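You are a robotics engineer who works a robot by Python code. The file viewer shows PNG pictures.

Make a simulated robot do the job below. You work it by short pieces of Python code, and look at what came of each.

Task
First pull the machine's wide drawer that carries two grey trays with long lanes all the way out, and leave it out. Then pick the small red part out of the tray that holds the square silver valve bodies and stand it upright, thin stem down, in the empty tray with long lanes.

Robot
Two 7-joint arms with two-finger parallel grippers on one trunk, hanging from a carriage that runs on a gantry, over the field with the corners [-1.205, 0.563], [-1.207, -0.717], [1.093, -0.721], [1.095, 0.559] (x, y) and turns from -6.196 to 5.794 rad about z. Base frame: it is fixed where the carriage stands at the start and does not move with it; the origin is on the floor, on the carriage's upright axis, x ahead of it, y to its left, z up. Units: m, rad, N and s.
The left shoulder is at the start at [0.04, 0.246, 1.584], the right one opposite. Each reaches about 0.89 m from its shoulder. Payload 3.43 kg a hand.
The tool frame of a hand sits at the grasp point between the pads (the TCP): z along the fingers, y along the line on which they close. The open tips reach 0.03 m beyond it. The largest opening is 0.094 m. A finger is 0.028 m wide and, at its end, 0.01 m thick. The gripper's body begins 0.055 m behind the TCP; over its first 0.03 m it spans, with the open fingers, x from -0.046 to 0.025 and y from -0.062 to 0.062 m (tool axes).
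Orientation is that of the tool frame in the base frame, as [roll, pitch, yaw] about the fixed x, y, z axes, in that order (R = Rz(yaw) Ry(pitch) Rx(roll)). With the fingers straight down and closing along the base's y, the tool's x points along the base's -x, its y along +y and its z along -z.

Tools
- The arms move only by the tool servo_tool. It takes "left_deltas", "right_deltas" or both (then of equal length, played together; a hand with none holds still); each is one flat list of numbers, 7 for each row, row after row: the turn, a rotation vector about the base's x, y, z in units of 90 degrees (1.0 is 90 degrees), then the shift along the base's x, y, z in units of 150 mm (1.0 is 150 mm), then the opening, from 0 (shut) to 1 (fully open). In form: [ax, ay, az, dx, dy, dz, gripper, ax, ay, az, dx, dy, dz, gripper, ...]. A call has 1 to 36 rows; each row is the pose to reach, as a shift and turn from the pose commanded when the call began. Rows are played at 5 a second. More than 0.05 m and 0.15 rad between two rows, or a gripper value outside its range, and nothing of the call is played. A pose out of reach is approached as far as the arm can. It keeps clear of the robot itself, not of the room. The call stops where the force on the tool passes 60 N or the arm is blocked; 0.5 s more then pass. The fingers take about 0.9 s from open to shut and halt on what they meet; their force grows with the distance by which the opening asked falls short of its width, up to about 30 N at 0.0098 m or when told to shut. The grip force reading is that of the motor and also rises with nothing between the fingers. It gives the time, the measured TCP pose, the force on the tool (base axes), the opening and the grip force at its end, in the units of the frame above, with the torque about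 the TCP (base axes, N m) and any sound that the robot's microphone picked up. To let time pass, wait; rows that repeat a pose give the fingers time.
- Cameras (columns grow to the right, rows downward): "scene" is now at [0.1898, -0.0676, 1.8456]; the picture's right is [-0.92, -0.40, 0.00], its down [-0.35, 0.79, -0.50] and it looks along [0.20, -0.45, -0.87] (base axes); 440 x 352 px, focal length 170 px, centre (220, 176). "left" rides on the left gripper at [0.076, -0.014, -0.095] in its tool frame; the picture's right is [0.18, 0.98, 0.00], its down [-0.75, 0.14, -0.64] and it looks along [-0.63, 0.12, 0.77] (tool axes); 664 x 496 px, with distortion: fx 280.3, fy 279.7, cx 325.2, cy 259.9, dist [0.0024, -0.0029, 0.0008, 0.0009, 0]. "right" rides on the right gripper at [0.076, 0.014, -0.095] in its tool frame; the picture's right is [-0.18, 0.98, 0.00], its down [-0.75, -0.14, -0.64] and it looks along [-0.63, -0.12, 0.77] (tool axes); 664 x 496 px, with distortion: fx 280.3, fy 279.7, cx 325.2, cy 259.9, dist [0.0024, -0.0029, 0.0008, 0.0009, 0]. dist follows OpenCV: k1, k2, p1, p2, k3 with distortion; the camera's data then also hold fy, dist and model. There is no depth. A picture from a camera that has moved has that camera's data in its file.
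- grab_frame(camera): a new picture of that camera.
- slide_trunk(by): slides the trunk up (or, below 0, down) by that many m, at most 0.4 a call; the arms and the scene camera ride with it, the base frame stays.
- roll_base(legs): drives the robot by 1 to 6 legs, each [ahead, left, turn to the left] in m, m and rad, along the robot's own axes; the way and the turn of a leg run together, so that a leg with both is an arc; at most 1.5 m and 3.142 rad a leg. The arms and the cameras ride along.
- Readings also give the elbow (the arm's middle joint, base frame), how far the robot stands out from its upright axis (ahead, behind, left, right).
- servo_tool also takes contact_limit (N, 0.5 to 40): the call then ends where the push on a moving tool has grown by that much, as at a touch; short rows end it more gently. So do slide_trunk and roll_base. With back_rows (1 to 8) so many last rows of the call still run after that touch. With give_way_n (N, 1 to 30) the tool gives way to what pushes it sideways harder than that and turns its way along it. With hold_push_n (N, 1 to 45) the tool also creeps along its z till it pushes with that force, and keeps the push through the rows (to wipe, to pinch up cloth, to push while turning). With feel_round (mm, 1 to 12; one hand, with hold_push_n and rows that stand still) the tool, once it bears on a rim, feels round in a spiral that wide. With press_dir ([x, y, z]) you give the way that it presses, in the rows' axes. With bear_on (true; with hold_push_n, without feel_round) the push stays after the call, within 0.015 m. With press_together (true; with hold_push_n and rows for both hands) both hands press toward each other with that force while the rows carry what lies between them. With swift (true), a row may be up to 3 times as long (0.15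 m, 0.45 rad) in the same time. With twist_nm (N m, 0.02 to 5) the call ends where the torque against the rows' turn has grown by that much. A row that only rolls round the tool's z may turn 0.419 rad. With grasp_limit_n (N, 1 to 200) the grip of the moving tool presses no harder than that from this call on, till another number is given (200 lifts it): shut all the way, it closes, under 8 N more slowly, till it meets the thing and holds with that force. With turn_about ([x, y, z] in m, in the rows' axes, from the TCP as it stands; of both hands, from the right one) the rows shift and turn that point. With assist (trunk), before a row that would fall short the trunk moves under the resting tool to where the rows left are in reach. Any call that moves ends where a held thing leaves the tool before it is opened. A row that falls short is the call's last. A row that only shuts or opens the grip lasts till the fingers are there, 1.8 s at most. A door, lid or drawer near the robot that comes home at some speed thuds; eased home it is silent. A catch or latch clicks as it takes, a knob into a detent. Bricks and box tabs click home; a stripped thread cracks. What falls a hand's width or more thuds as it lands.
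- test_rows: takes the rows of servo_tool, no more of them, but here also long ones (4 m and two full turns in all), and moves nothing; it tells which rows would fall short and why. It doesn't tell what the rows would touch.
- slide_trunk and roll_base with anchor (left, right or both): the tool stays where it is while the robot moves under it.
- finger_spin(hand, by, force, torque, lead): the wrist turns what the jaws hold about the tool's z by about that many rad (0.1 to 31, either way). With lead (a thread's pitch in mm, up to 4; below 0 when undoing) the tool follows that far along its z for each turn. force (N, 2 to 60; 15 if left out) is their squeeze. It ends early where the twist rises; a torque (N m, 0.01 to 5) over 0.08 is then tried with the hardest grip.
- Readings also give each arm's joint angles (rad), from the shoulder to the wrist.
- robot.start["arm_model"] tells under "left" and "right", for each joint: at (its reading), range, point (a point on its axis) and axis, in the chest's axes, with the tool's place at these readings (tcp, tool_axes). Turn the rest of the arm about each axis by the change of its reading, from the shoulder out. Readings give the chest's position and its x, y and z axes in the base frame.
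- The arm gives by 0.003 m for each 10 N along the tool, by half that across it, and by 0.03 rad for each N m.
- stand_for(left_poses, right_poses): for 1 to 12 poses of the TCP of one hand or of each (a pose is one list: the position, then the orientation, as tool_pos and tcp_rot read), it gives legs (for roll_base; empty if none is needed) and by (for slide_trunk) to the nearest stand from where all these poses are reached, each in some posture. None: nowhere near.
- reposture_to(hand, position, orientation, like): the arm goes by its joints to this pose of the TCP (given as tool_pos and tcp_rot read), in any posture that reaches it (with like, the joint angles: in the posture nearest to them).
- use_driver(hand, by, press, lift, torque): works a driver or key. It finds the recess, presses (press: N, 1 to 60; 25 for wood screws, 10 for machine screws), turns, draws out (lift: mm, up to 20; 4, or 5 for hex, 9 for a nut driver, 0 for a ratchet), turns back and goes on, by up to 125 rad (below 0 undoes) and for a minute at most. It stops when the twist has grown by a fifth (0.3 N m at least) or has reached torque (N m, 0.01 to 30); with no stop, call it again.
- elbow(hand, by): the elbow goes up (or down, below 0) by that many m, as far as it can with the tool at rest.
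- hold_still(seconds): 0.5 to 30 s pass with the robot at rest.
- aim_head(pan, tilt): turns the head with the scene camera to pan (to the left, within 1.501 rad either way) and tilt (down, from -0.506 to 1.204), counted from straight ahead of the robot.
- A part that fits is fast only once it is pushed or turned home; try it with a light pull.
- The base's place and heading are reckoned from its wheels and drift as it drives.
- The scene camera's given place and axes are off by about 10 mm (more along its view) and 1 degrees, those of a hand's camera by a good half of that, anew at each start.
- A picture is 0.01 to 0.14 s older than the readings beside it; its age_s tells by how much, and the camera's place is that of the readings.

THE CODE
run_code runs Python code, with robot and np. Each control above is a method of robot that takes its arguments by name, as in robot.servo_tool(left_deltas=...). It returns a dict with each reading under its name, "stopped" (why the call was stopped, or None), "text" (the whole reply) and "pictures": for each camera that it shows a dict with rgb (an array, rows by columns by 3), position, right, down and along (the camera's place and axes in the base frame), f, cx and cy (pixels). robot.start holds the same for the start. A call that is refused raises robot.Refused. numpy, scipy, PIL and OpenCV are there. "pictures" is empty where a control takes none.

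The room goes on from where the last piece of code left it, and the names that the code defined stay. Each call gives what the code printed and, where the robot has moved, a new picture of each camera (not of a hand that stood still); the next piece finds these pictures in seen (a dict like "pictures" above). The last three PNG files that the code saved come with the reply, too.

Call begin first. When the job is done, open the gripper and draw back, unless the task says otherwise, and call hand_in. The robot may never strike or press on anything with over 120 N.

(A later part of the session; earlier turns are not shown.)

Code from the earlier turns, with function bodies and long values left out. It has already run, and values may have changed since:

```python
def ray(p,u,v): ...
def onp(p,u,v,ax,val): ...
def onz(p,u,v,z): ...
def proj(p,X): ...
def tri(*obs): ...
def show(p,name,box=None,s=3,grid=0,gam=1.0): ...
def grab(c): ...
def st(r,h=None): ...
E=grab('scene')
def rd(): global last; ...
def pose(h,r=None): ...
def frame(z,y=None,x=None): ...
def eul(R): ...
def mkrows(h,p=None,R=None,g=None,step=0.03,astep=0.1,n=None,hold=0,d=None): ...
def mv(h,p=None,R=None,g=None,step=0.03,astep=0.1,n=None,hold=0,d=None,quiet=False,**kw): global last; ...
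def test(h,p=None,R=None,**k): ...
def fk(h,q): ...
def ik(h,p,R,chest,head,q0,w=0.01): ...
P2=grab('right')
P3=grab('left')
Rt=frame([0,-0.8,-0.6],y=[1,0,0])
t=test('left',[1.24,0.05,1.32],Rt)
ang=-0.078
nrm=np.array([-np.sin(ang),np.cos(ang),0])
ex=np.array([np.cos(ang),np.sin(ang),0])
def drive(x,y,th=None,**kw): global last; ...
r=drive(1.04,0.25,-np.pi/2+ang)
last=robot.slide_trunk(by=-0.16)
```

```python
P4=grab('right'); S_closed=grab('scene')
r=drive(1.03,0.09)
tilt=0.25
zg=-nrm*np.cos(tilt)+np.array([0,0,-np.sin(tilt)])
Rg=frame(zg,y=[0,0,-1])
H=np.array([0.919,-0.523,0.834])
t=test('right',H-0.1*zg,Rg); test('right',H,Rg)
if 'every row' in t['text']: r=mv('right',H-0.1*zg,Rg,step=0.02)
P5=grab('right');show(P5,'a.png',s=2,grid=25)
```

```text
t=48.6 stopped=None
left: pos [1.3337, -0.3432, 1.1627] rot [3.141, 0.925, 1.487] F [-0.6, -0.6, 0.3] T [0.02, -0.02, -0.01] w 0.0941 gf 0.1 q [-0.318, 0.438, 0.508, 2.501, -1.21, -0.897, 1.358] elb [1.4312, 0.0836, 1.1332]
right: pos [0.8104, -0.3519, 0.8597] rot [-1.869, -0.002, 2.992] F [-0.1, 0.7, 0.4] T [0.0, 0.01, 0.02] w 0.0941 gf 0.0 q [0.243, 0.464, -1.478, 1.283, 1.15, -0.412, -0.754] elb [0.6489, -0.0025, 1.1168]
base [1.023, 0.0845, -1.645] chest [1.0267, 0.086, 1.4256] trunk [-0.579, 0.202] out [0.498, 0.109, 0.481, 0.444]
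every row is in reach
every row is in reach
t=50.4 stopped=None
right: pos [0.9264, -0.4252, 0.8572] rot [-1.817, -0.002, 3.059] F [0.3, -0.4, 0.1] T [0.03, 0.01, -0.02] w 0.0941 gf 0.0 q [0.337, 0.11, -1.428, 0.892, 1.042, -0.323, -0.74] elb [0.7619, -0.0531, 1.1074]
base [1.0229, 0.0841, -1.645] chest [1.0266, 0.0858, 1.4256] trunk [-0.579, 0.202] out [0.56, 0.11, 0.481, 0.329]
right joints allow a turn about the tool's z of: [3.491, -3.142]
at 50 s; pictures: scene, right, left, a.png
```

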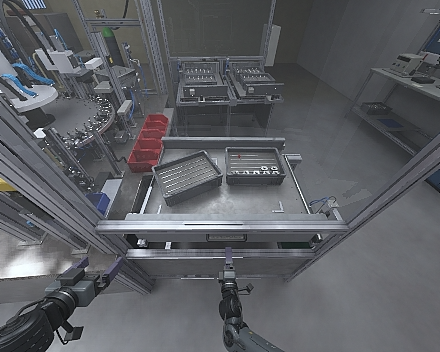

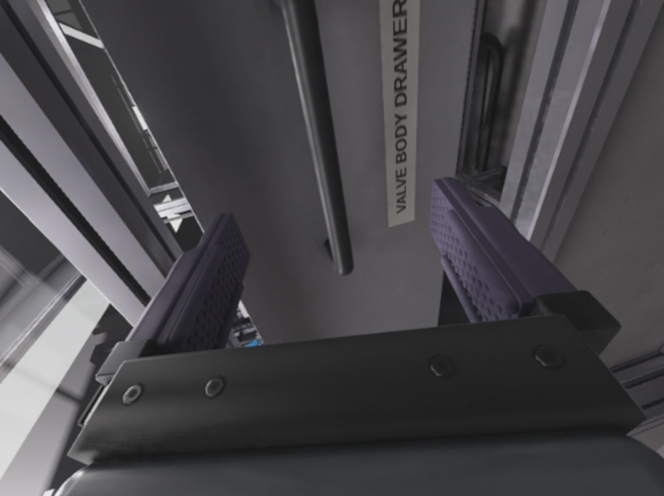

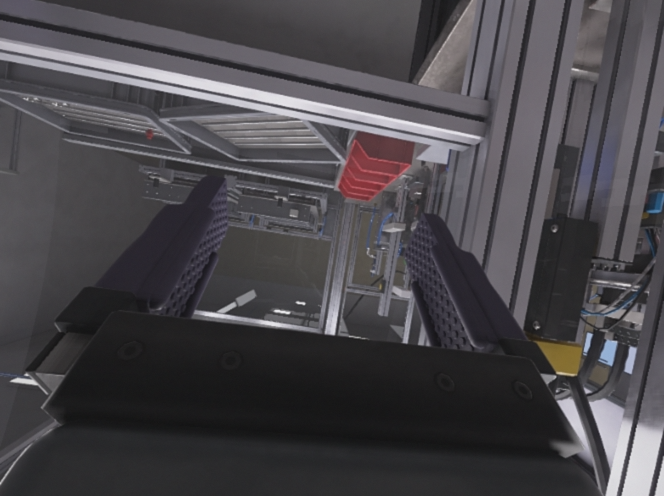

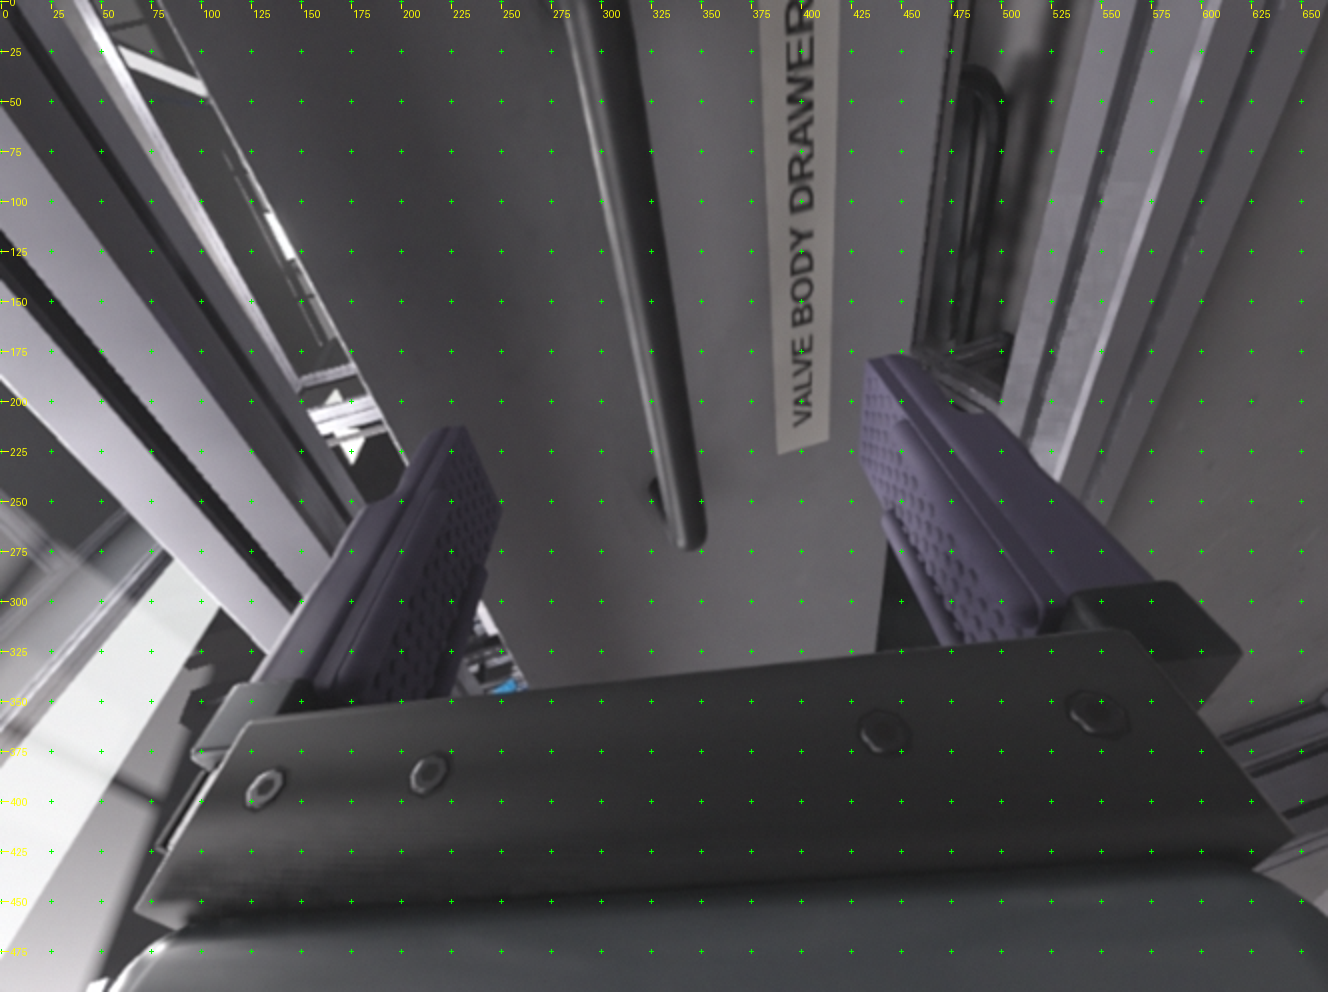

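```python
for X in (H,H+0.099*ex,H-0.06*ex,[1.0156,-0.571,0.7719],[1.016,-0.5689,0.7428]): print(proj(P5,X),proj(P4,X))
show(P4,'a.png',box=(260,120,380,280),s=7,grid=10)
show(P5,'b.png',box=(280,170,440,300),s=7,grid=10)
```

```text
[324.7127 167.3576] [301.8171 211.0814]
[344.1065 268.5049] [315.1855 258.5323]
[305.8987  68.9445] [292.0099 176.2468]
[388.2628 229.3425] [339.6633 238.7178]
[414.5191 222.8241] [353.556  234.7667]
at 50 s; pictures: a.png, b.png
```

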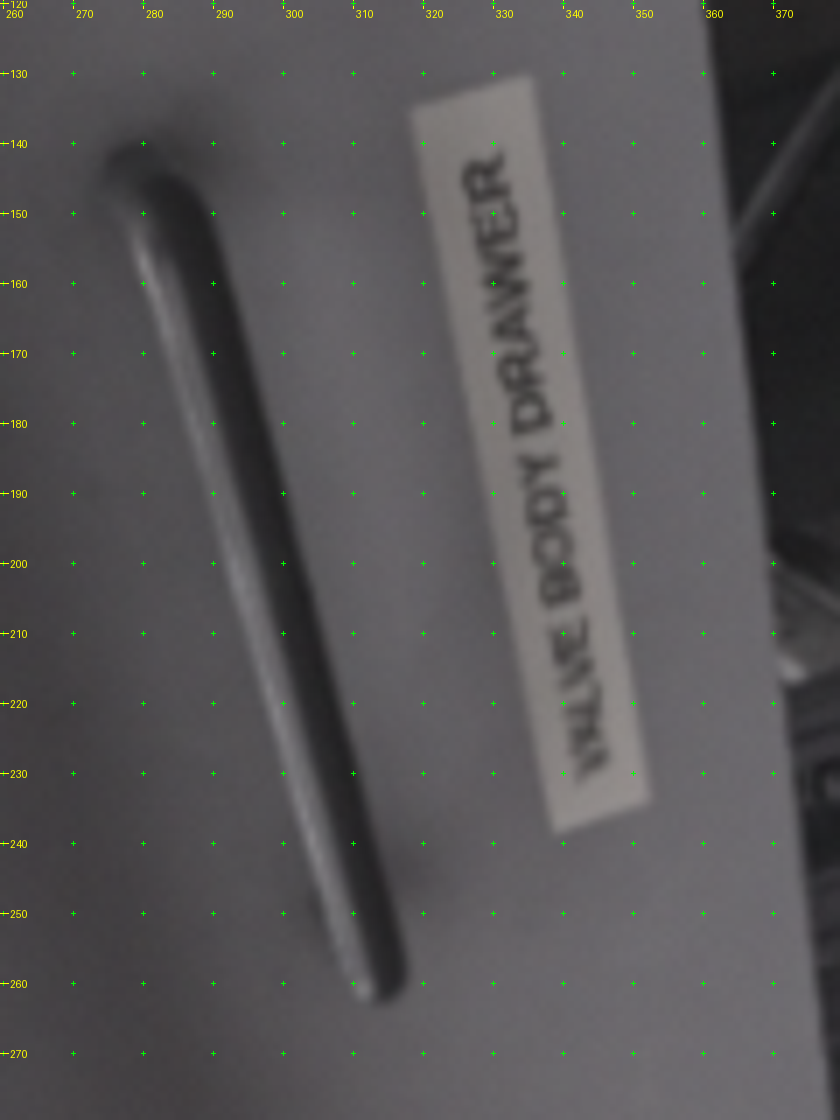

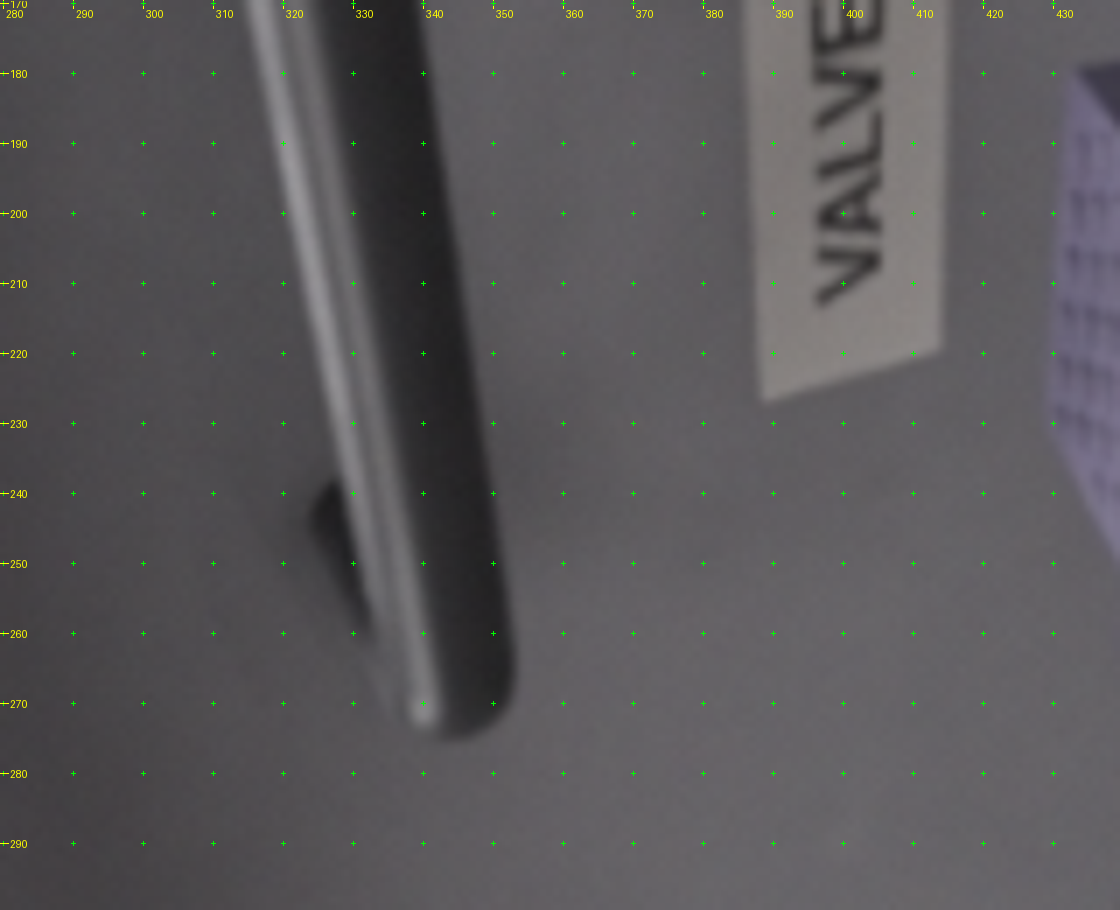

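```python
r=mv('right',H-0.045*zg,Rg,g=0.5,step=0.015,hold=2)
r=mv('right',H-0.003*zg,Rg,step=0.006,contact_limit=6)
P6=grab('right');show(P6,'a.png',s=2,grid=25)
if r['stopped'] is None:
    r=mv('right',g=0.0,n=1,hold=3)
```

```text
t=51.8 stopped=None
right: pos [0.9214, -0.4777, 0.8452] rot [-1.826, 0.0, 3.066] F [0.5, -0.1, 0.1] T [0.02, 0.01, 0.0] w 0.0474 gf 0.1 q [0.419, -0.021, -1.36, 0.593, 0.906, -0.223, -0.613] elb [0.8028, -0.0812, 1.1223]
base [1.0229, 0.0841, -1.645] chest [1.0266, 0.0859, 1.4256] trunk [-0.579, 0.202] out [0.608, 0.11, 0.481, 0.306]
right joints allow a turn about the tool's z of: [2.618, -3.491]
t=54.5 stopped=None
right: pos [0.9193, -0.5209, 0.8357] rot [-1.821, 0.006, 3.065] F [-0.4, -0.6, -0.2] T [-0.01, 0.02, 0.01] w 0.0474 gf 0.1 q [0.644, -0.164, -2.299, 0.187, 0.525, -0.7, 0.438] elb [0.8419, -0.1239, 1.1487]
base [1.0229, 0.0841, -1.645] chest [1.0267, 0.0858, 1.4257] trunk [-0.579, 0.202] out [0.651, 0.11, 0.481, 0.312]
right joints allow a turn about the tool's z of: [2.443, -3.665]
t=56.1 stopped=None
right: pos [0.9191, -0.5213, 0.8355] rot [-1.821, 0.005, 3.066] F [0.4, 1.2, 0.8] T [0.02, 0.06, 0.02] w 0.02 gf 29.3 q [0.644, -0.166, -2.311, 0.182, 0.515, -0.702, 0.452] elb [0.8419, -0.1239, 1.1487]
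base [1.0229, 0.0841, -1.645] chest [1.0266, 0.0858, 1.4257] trunk [-0.579, 0.202] out [0.648, 0.11, 0.481, 0.312]
right joints allow a turn about the tool's z of: [2.443, -3.665]
at 56 s; pictures: scene, right, a.png
```

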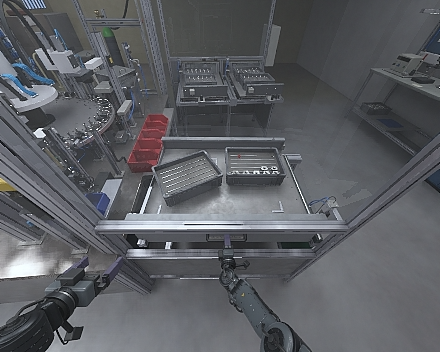

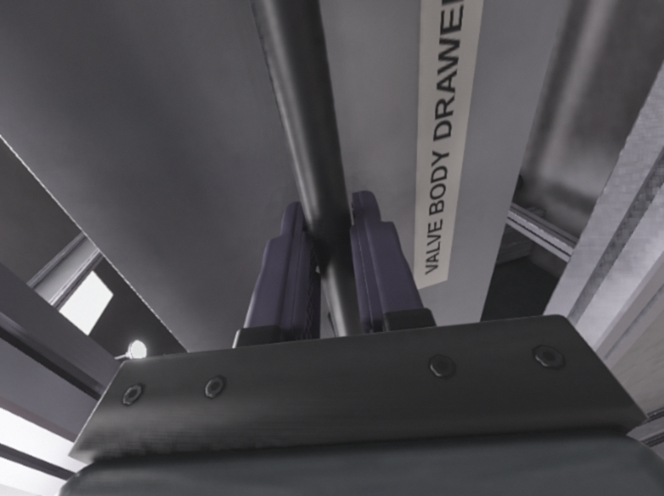

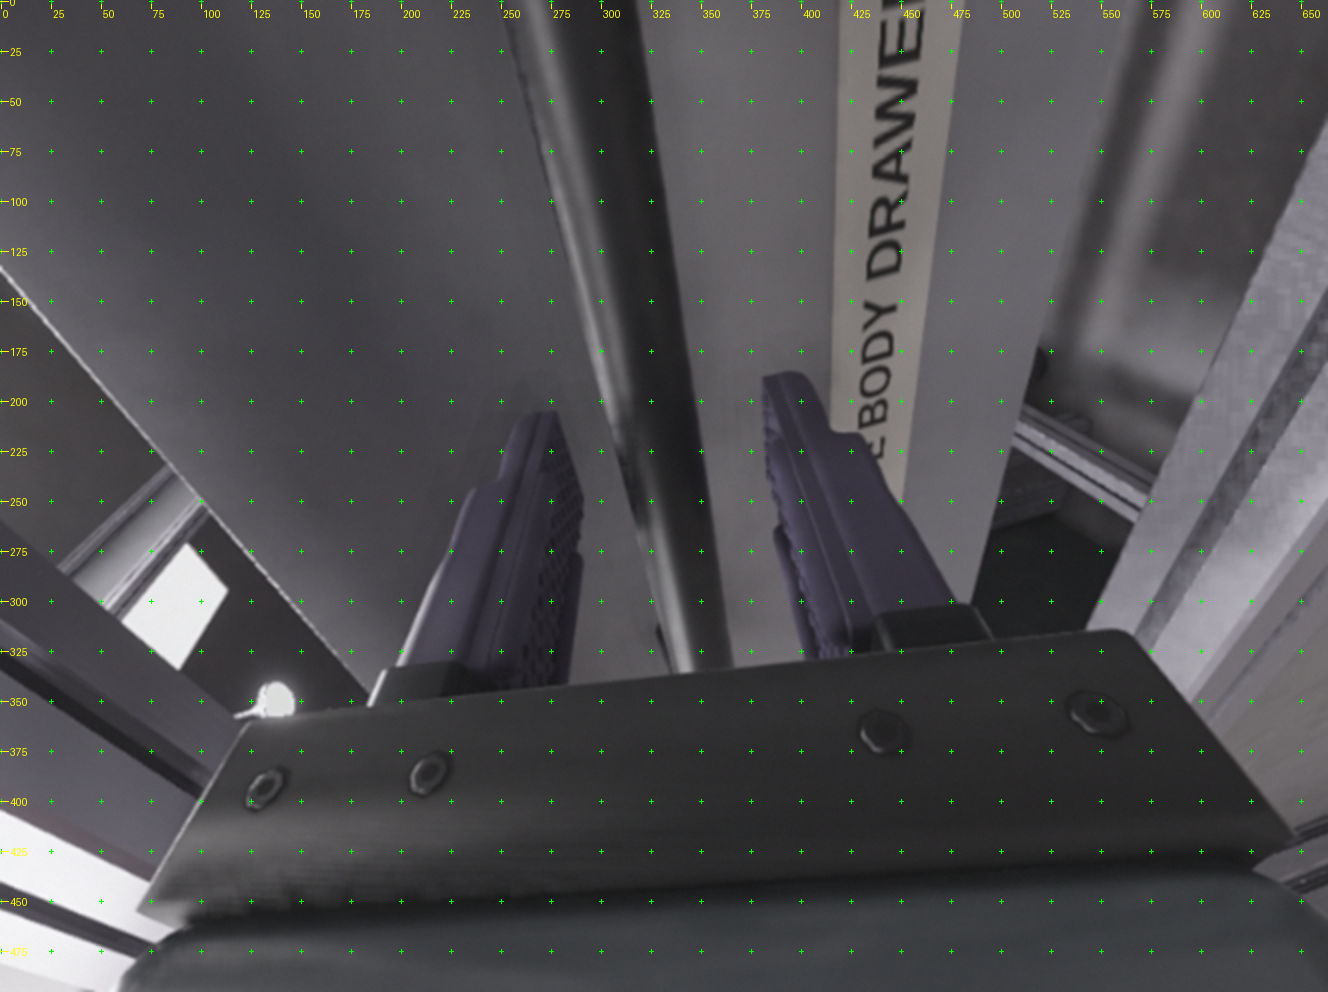

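```python
G0=pose('right')[0].copy()
test('right',d=0.25*nrm,step=0.01)
r=mv('right',d=0.04*nrm,step=0.004,contact_limit=30)
```

```text
every row is in reach
t=58.6 stopped=None
right: pos [0.9218, -0.4879, 0.8357] rot [-1.822, 0.0, 3.065] F [0.9, -7.5, -0.8] T [0.2, 0.07, 0.04] w 0.0178 gf 30.3 q [0.606, -0.031, -2.033, 0.469, 0.824, -0.67, -0.014] elb [0.8041, -0.1199, 1.1387]
base [1.0229, 0.0841, -1.645] chest [1.0259, 0.0845, 1.4257] trunk [-0.579, 0.202] out [0.612, 0.109, 0.481, 0.312]
right joints allow a turn about the tool's z of: [3.84, -3.491]
at 59 s; pictures: scene, right
```

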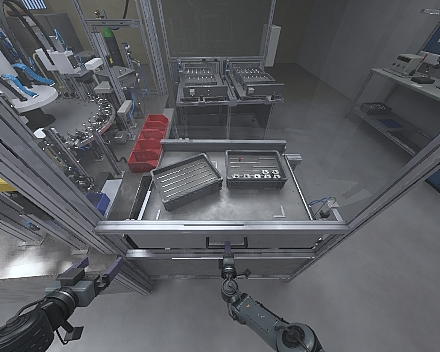

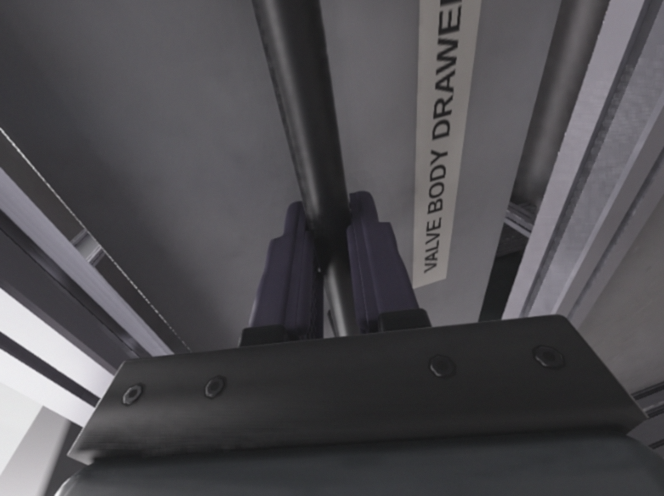

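```python
r=mv('right',d=0.18*nrm,n=36,contact_limit=20)
print('out',(pose('right')[0]-G0)@nrm)
```

```text
t=66.3 stopped=None
right: pos [0.9364, -0.3075, 0.8368] rot [-1.814, -0.001, 3.063] F [-2.0, -6.3, 1.7] T [-0.17, 0.09, 0.0] w 0.0178 gf 29.1 q [0.339, 0.136, -1.934, 0.934, 1.398, -0.611, -0.634] elb [0.7528, -0.0359, 1.102]
base [1.0229, 0.0841, -1.645] chest [1.0255, 0.0846, 1.4261] trunk [-0.579, 0.202] out [0.437, 0.109, 0.48, 0.346]
right joints allow a turn about the tool's z of: [4.538, -2.443]
out 0.21449798220016672
at 66 s; pictures: scene, right
```

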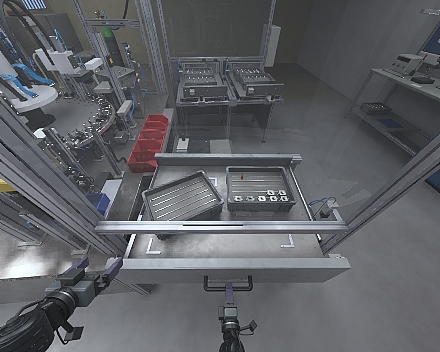

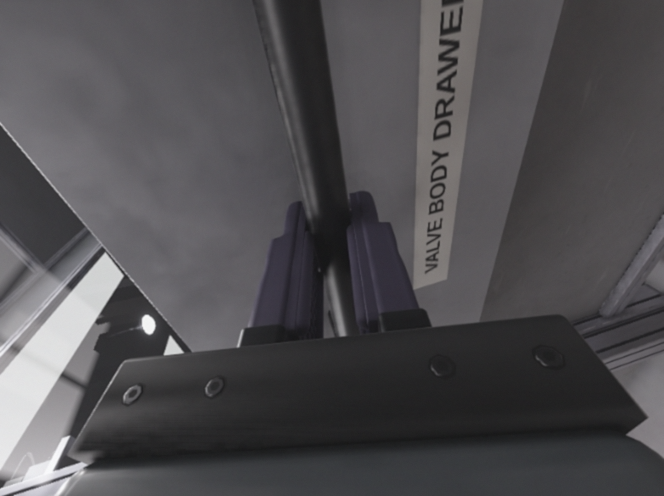

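```python
last=robot.roll_base(legs=[[-0.2,0,0]],contact_limit=15);st(last,'right')
print('out',(pose('right')[0]-G0)@nrm)
```

```text
t=70.8 stopped=None
right: pos [0.9508, -0.1075, 0.8366] rot [-1.814, -0.001, 3.063] F [-1.9, -7.6, 2.5] T [-0.06, 0.01, -0.03] w 0.0178 gf 29.5 q [0.339, 0.136, -1.934, 0.932, 1.398, -0.613, -0.632] elb [0.7687, 0.1679, 1.1008]
base [1.0403, 0.2856, -1.643] chest [1.0411, 0.2865, 1.4248] trunk [-0.579, 0.202] out [0.437, 0.109, 0.48, 0.346]
out 0.4150119520180288
at 71 s; pictures: scene, right, left
```

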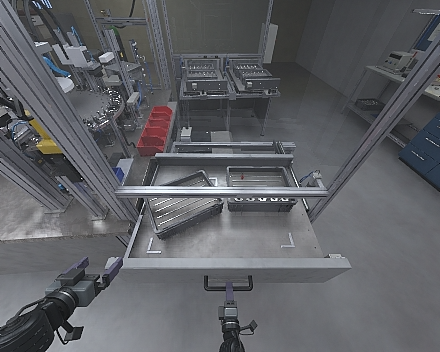

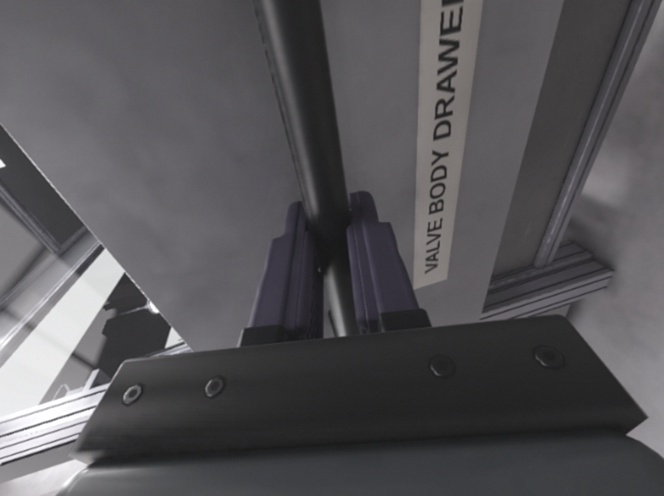

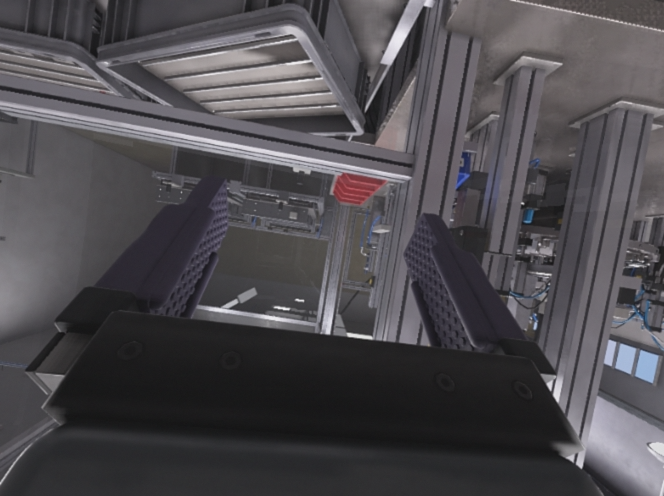

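```python
last=robot.roll_base(legs=[[-0.13,0,0]],anchor='right');st(last,'right')
print('out',(pose('right')[0]-G0)@nrm)
t=test('right',d=0.16*nrm,n=36)
if 'every row' in t['text']:
    r=mv('right',d=0.16*nrm,n=36,contact_limit=15)
print('out',(pose('right')[0]-G0)@nrm)
```

```text
t=74.0 stopped=None
right: pos [0.9508, -0.1075, 0.8365] rot [-1.809, 0.001, 3.065] F [-1.5, -0.5, 2.4] T [-0.25, 0.06, -0.11] w 0.0178 gf 30.2 q [0.482, 0.04, -1.812, 0.644, 1.038, -0.548, -0.36] elb [0.8069, 0.2425, 1.1187]
base [1.0511, 0.4165, -1.646] chest [1.0518, 0.4152, 1.4259] trunk [-0.579, 0.202] out [0.563, 0.109, 0.48, 0.311]
out 0.4150119520180288
every row is in reach
t=81.7 stopped=None
right: pos [0.9624, 0.0488, 0.8356] rot [-1.808, 0.001, 3.063] F [-0.3, -4.9, -0.6] T [-0.11, 0.1, -0.18] w 0.0178 gf 29.5 q [0.168, 0.161, -1.653, 1.007, 1.363, -0.346, -0.794] elb [0.7746, 0.3414, 1.0895]
base [1.0511, 0.4166, -1.646] chest [1.052, 0.4148, 1.4259] trunk [-0.579, 0.202] out [0.436, 0.109, 0.481, 0.344]
right joints allow a turn about the tool's z of: [4.538, -2.269]
out 0.5717406112415523
at 82 s; pictures: scene, right, left
```

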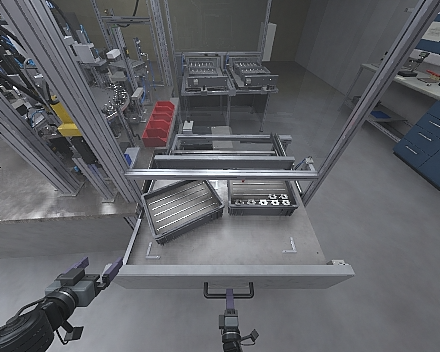

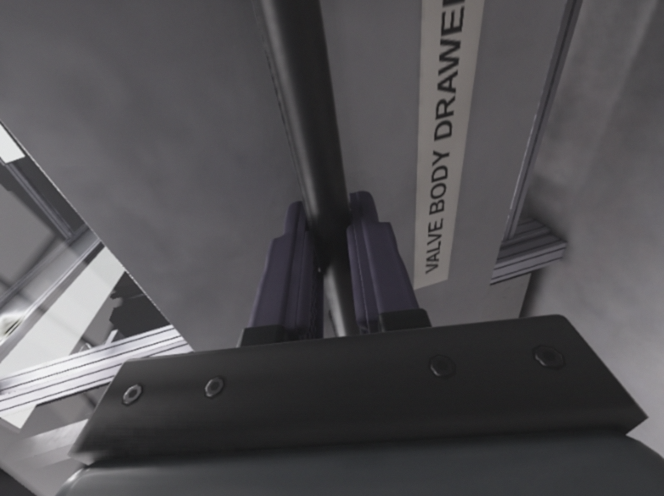

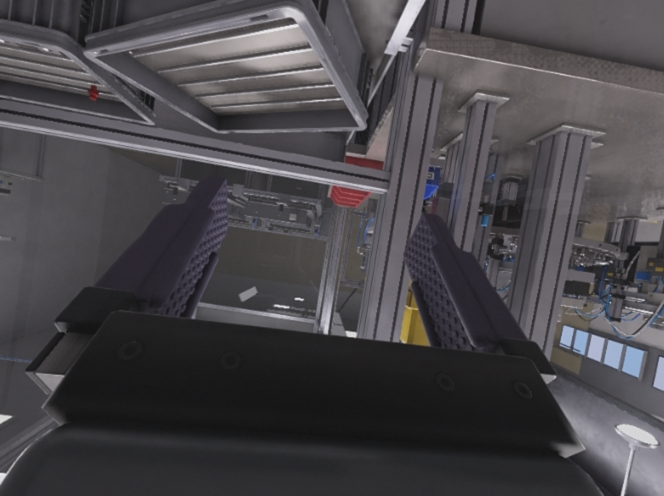

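```python
last=robot.roll_base(legs=[[-0.125,0,0]],anchor='right');st(last,'right')
t=test('right',d=0.16*nrm,n=36)
if 'every row' in t['text']:
    r=mv('right',d=0.16*nrm,n=36,contact_limit=15)
print('out',(pose('right')[0]-G0)@nrm)
```

```text
t=84.8 stopped=None
right: pos [0.9624, 0.0488, 0.8356] rot [-1.808, 0.002, 3.064] F [-3.7, 0.2, 0.4] T [-0.17, -0.04, -0.01] w 0.0178 gf 29.6 q [0.318, 0.075, -1.504, 0.785, 1.096, -0.314, -0.653] elb [0.8093, 0.4057, 1.1044]
base [1.0586, 0.5378, -1.637] chest [1.0594, 0.5367, 1.4251] trunk [-0.579, 0.202] out [0.527, 0.11, 0.48, 0.314]
every row is in reach
t=92.5 stopped=None
right: pos [0.9737, 0.2042, 0.8361] rot [-1.807, 0.001, 3.064] F [-3.4, -7.9, -0.3] T [0.13, -0.12, 0.15] w 0.0178 gf 30.3 q [-0.045, 0.157, -1.351, 1.107, 1.267, -0.063, -0.958] elb [0.7876, 0.5263, 1.0853]
base [1.0585, 0.5379, -1.637] chest [1.0588, 0.5365, 1.4254] trunk [-0.579, 0.202] out [0.437, 0.109, 0.48, 0.348]
right joints allow a turn about the tool's z of: [4.189, -2.094]
out 0.7275486305976759
at 93 s; pictures: scene, right, left
```

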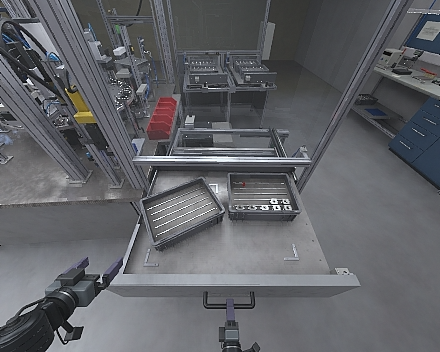

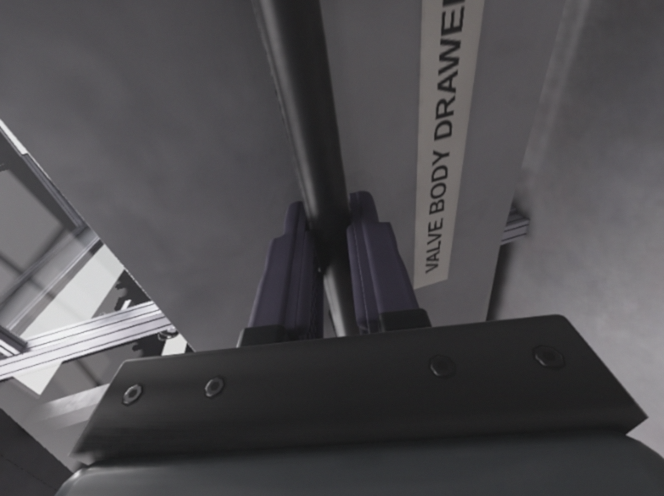

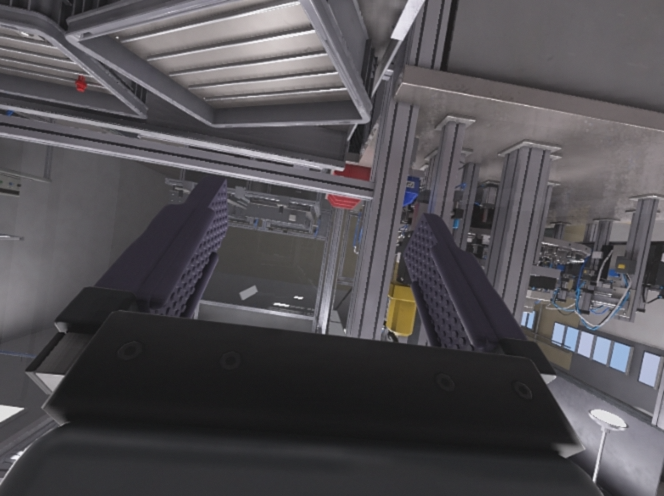

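```python
t=test('right',d=0.12*nrm,n=36)
if 'every row' in t['text']:
    r=mv('right',d=0.12*nrm,n=36,contact_limit=14)
print('out',(pose('right')[0]-G0)@nrm)
```

```text
every row is in reach
t=95.5 stopped=stopped in row 12 (right hand): the force on the tool changed by as much as was asked; the commanded pose now lies on the row's line, as far along as the tool got
right: pos [0.9752, 0.2288, 0.8369] rot [-1.804, 0.003, 3.065] F [-1.0, -4.9, 0.6] T [-0.06, 0.12, -0.29] w 0.0178 gf 30.1 q [-0.182, 0.136, -1.175, 1.162, 1.182, 0.105, -1.056] elb [0.7966, 0.5649, 1.0894]
base [1.0586, 0.5381, -1.637] chest [1.0589, 0.5368, 1.4259] trunk [-0.579, 0.202] out [0.437, 0.11, 0.479, 0.345]
right joints allow a turn about the tool's z of: [3.316, -2.094]
stopped in row 12 (right hand): the force on the tool changed by as much as was asked; the commanded pose now lies on the row's line, as far along as the tool got
out 0.7521907167284992
at 95 s; pictures: scene, right
```

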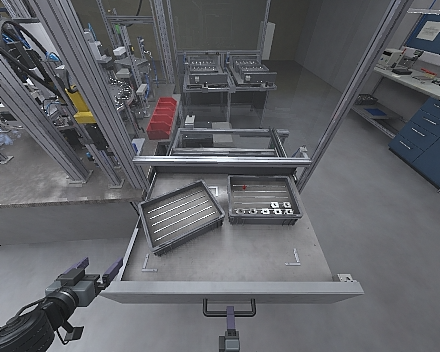

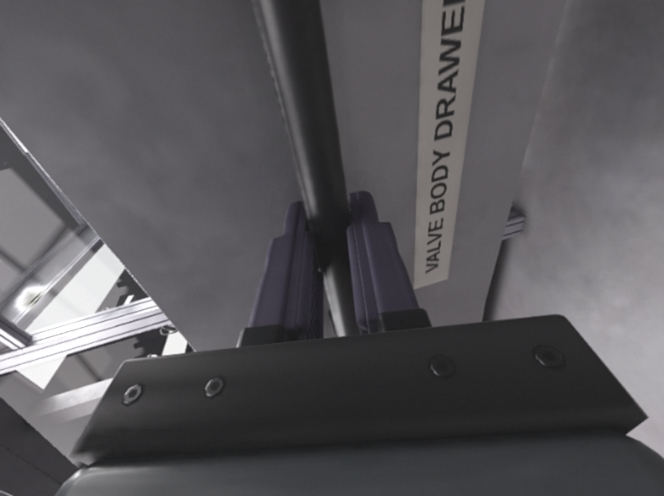

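```python
r=mv('right',d=0.006*nrm,n=6,hold=3)
print('out',(pose('right')[0]-G0)@nrm)
r=mv('right',d=-0.005*nrm,n=4,hold=2)
print('out',(pose('right')[0]-G0)@nrm)
```

```text
t=97.3 stopped=None
right: pos [0.9752, 0.2288, 0.8369] rot [-1.804, 0.003, 3.065] F [-2.7, -15.9, -1.7] T [-0.05, -0.02, 0.03] w 0.0178 gf 30.2 q [-0.187, 0.136, -1.175, 1.164, 1.183, 0.108, -1.056] elb [0.7981, 0.5665, 1.0892]
base [1.0586, 0.5378, -1.635] chest [1.0596, 0.5342, 1.4264] trunk [-0.579, 0.202] out [0.438, 0.108, 0.479, 0.345]
right joints allow a turn about the tool's z of: [3.491, -2.094]
out 0.7521907167284992
t=98.6 stopped=None
right: pos [0.9752, 0.2288, 0.8369] rot [-1.804, 0.003, 3.065] F [-3.8, -7.3, 0.0] T [-0.07, 0.0, 0.03] w 0.0178 gf 30.1 q [-0.183, 0.134, -1.173, 1.162, 1.182, 0.106, -1.058] elb [0.7963, 0.5655, 1.0902]
base [1.0586, 0.5379, -1.637] chest [1.0594, 0.5354, 1.4276] trunk [-0.579, 0.202] out [0.437, 0.109, 0.479, 0.345]
right joints allow a turn about the tool's z of: [3.316, -2.094]
out 0.7521907167284992
at 99 s; pictures: scene
```

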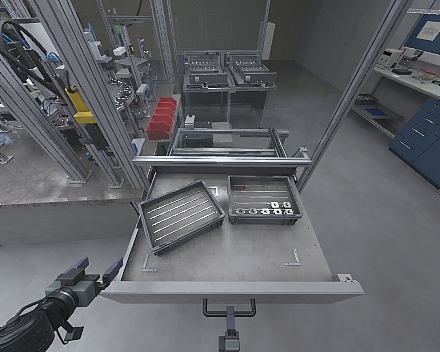

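```python
r=mv('right',g=0.55,n=1,hold=3)
t=test('right',d=-0.075*zg,step=0.01)
if 'every row' in t['text']:
    r=mv('right',d=-0.075*zg,step=0.01)
```

```text
t=100.8 stopped=None
right: pos [0.9751, 0.2288, 0.8369] rot [-1.804, 0.003, 3.065] F [0.2, -0.3, -0.2] T [0.03, 0.02, 0.0] w 0.0517 gf 0.1 q [-0.182, 0.136, -1.171, 1.164, 1.18, 0.106, -1.058] elb [0.7963, 0.5655, 1.0902]
base [1.0586, 0.5379, -1.635] chest [1.0597, 0.536, 1.4261] trunk [-0.58, 0.201] out [0.436, 0.11, 0.479, 0.345]
right joints allow a turn about the tool's z of: [3.316, -2.094]
every row is in reach
t=102.9 stopped=None
right: pos [0.9829, 0.3049, 0.8563] rot [-1.804, 0.001, 3.065] F [-0.2, -0.5, -0.3] T [0.01, 0.04, -0.02] w 0.0517 gf 0.0 q [-0.356, 0.164, -1.166, 1.295, 1.236, 0.216, -1.141] elb [0.7938, 0.6206, 1.1023]
base [1.0586, 0.5379, -1.635] chest [1.0596, 0.5359, 1.4261] trunk [-0.58, 0.201] out [0.436, 0.139, 0.479, 0.353]
right joints allow a turn about the tool's z of: [3.491, -1.92]
at 103 s; pictures: scene, right
```

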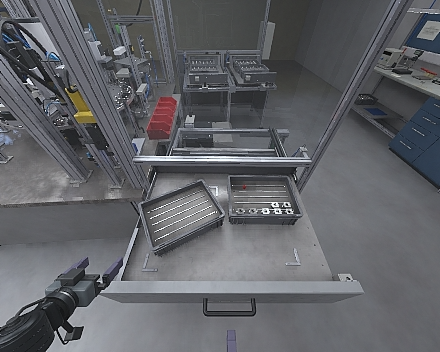

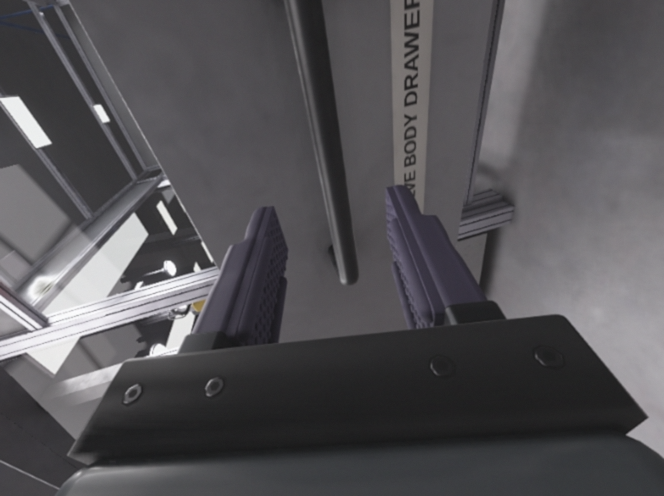

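```python
S1=grab('scene')
last=robot.slide_trunk(by=0.18);st(last)
S2=grab('scene')
show(S1,'a.png',box=(90,140,370,320),s=5,grid=10)
show(S2,'b.png',box=(90,140,370,320),s=5,grid=10)
```

```text
t=105.7 stopped=None
left: pos [1.3696, 0.1112, 1.3412] rot [-3.14, 0.922, 1.494] F [-0.6, -0.8, 0.2] T [0.01, -0.02, 0.0] w 0.0941 gf 0.1 q [-0.319, 0.429, 0.51, 2.498, -1.204, -0.897, 1.344] elb [1.4614, 0.539, 1.3103]
right: pos [0.9842, 0.3059, 1.0343] rot [-1.804, 0.003, 3.065] F [-0.2, 0.5, -0.3] T [-0.02, 0.01, -0.02] w 0.0517 gf 0.0 q [-0.367, 0.159, -1.147, 1.299, 1.22, 0.23, -1.148] elb [0.7946, 0.6236, 1.2838]
base [1.0586, 0.5379, -1.635] chest [1.0589, 0.5362, 1.6059] trunk [-0.76, 0.021] out [0.436, 0.143, 0.479, 0.352]
at 106 s; pictures: scene, right, left, a.png, b.png
```

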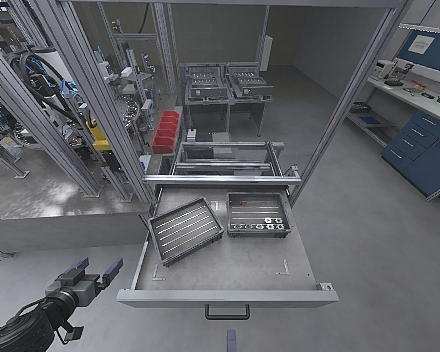

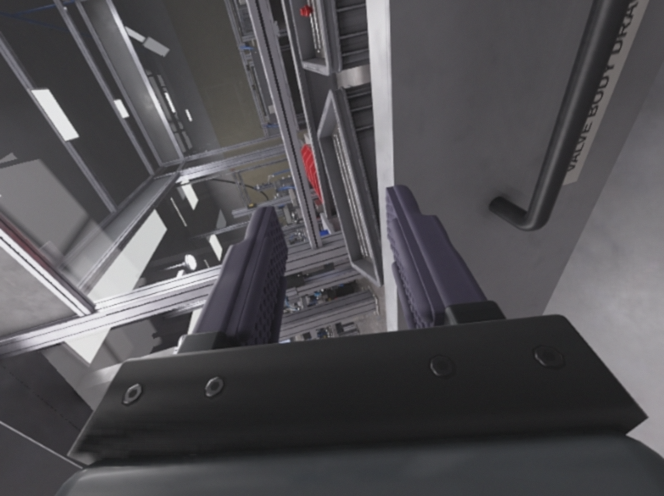

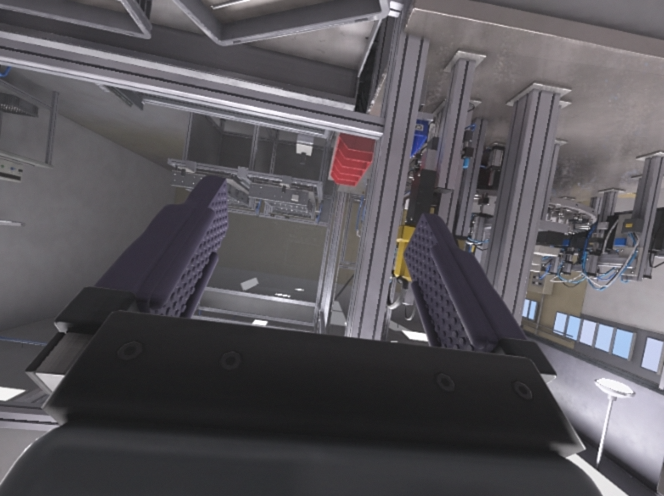

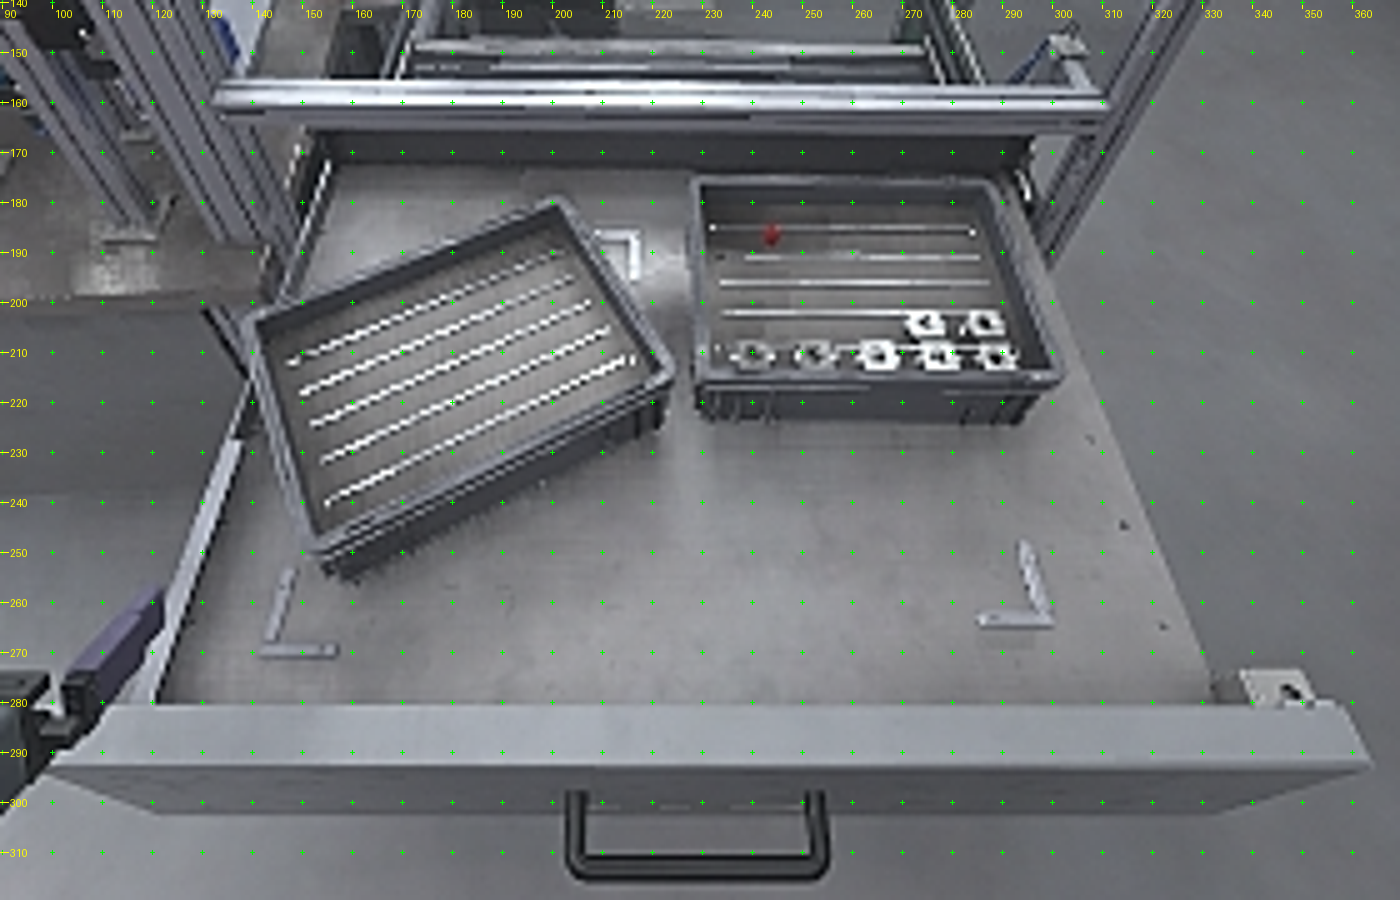

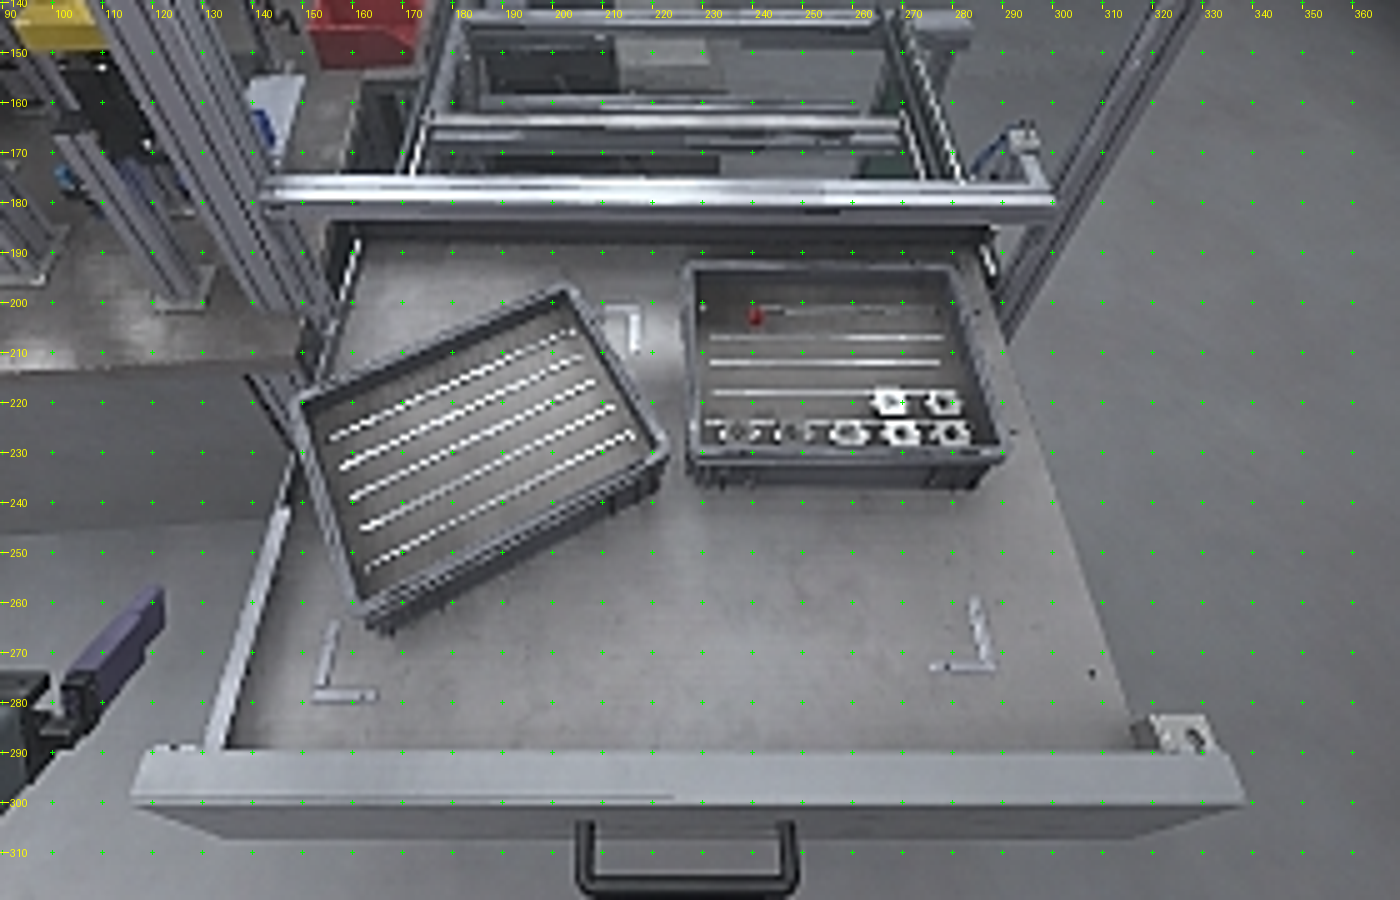

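```python
for nme,a,b in (('red',(243.6,186.5),(240.5,202.3)),('R bl',(228.5,175.5),(227,192.5)),('R br',(287,176.5),(279.5,193)),('R fl',(229,215),(227.5,230)),('R fr',(301,215),(290,230)),
  ('L back',(201,179.5),(202.5,197)),('L left',(139.5,203),(148.5,220)),('L front',(152.5,249),(162,261.5)),('L right',(223.5,214),(222.5,229.5)),
  ('front R',(363.5,292.5),(338.5,299.7)),('rail R',(311,160.5),(300.5,179.5)),('rail L',(132,159),(141.5,178)),('corner',(299,263.5),(287.5,272.7)),('lane',(155,240),(163,253.3))):
    print(nme,tri((S1,*a),(S2,*b)))
```

```text
red (array([ 0.837 , -0.4275,  0.8608]), [array([-0.4, -0.1]), array([0.3, 0.1])])
R bl (array([ 0.9321, -0.4873,  0.9099]), [array([-0.3, -0. ]), array([0.3, 0. ])])
R br (array([ 0.542 , -0.4648,  0.8956]), [array([-0.4, -0.1]), array([0.3, 0.1])])
R fl (array([ 0.9571, -0.2099,  0.8805]), [array([-0.2, -0. ]), array([0.2, 0. ])])
R fr (array([ 0.5789, -0.163 ,  0.9159]), [array([-0.5, -0.3]), array([0.4, 0.3])])
L back (array([ 1.1101, -0.4416,  0.9334]), [array([-0.3,  0. ]), array([ 0.3, -0. ])])
L left (array([ 1.4483, -0.2882,  0.9321]), [array([-0.4,  0.2]), array([ 0.4, -0.2])])
L front (array([ 1.3375, -0.0465,  0.8927]), [array([ 0.1, -0.1]), array([-0.1,  0.1])])
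L right (array([ 0.9892, -0.2025,  0.9067]), [array([-0.3, -0. ]), array([0.3, 0. ])])
front R (array([0.5031, 0.1959, 0.9578]), [array([-0.4, -0.5]), array([0.3, 0.5])])
rail R (array([ 0.4119, -0.4871,  1.0085]), [array([-0.4, -0.2]), array([0.4, 0.1])])
rail L (array([ 1.5473, -0.5939,  0.9991]), [array([ 0.1, -0. ]), array([-0.1,  0. ])])
corner (array([0.6385, 0.0419, 0.8156]), [array([-0.5, -0.6]), array([0.4, 0.6])])
lane (array([ 1.3474, -0.1038,  0.8598]), [array([-0.3,  0.2]), array([ 0.2, -0.2])])
at 106 s; pictures: none, as the robot has not moved
```

```python
Rd=frame([0,0,-1],y=ex)
t=test('right',d=[-0.05,0,0.1])
if 'every row' in t['text']: r=mv('right',d=[-0.05,0,0.1],step=0.02)
Rd1=frame([-0.02,-0.26,-0.96],y=ex)
t=test('right',[0.8,0.13,1.13],Rd1)
if 'every row' in t['text']: r=mv('right',[0.8,0.13,1.13],Rd1,step=0.02,astep=0.08,g=1.0)
```

```text
every row is in reach
t=107.3 stopped=None
right: pos [0.9348, 0.3053, 1.135] rot [-1.806, 0.003, 3.065] F [0.5, -0.9, 0.0] T [-0.01, -0.01, 0.0] w 0.0517 gf 0.1 q [-0.471, 0.421, -1.141, 1.845, 1.201, 0.119, -1.398] elb [0.7104, 0.6556, 1.3147]
base [1.0586, 0.5379, -1.635] chest [1.059, 0.5362, 1.6058] trunk [-0.76, 0.021] out [0.436, 0.168, 0.479, 0.431]
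right joints allow a turn about the tool's z of: [4.712, -1.571]
every row is in reach
t=112.3 stopped=None
right: pos [0.7995, 0.1302, 1.1305] rot [3.139, 0.262, 1.493] F [-0.2, 0.3, 0.4] T [-0.02, 0.03, -0.05] w 0.0938 gf 0.0 q [-0.045, 0.063, -0.298, 1.869, 1.152, -1.536, -0.841] elb [0.7981, 0.499, 1.2701]
base [1.0585, 0.5379, -1.637] chest [1.0586, 0.5359, 1.6065] trunk [-0.76, 0.021] out [0.453, 0.112, 0.476, 0.319]
right joints allow a turn about the tool's z of: [4.014, -4.189]
at 112 s; pictures: scene, right
```

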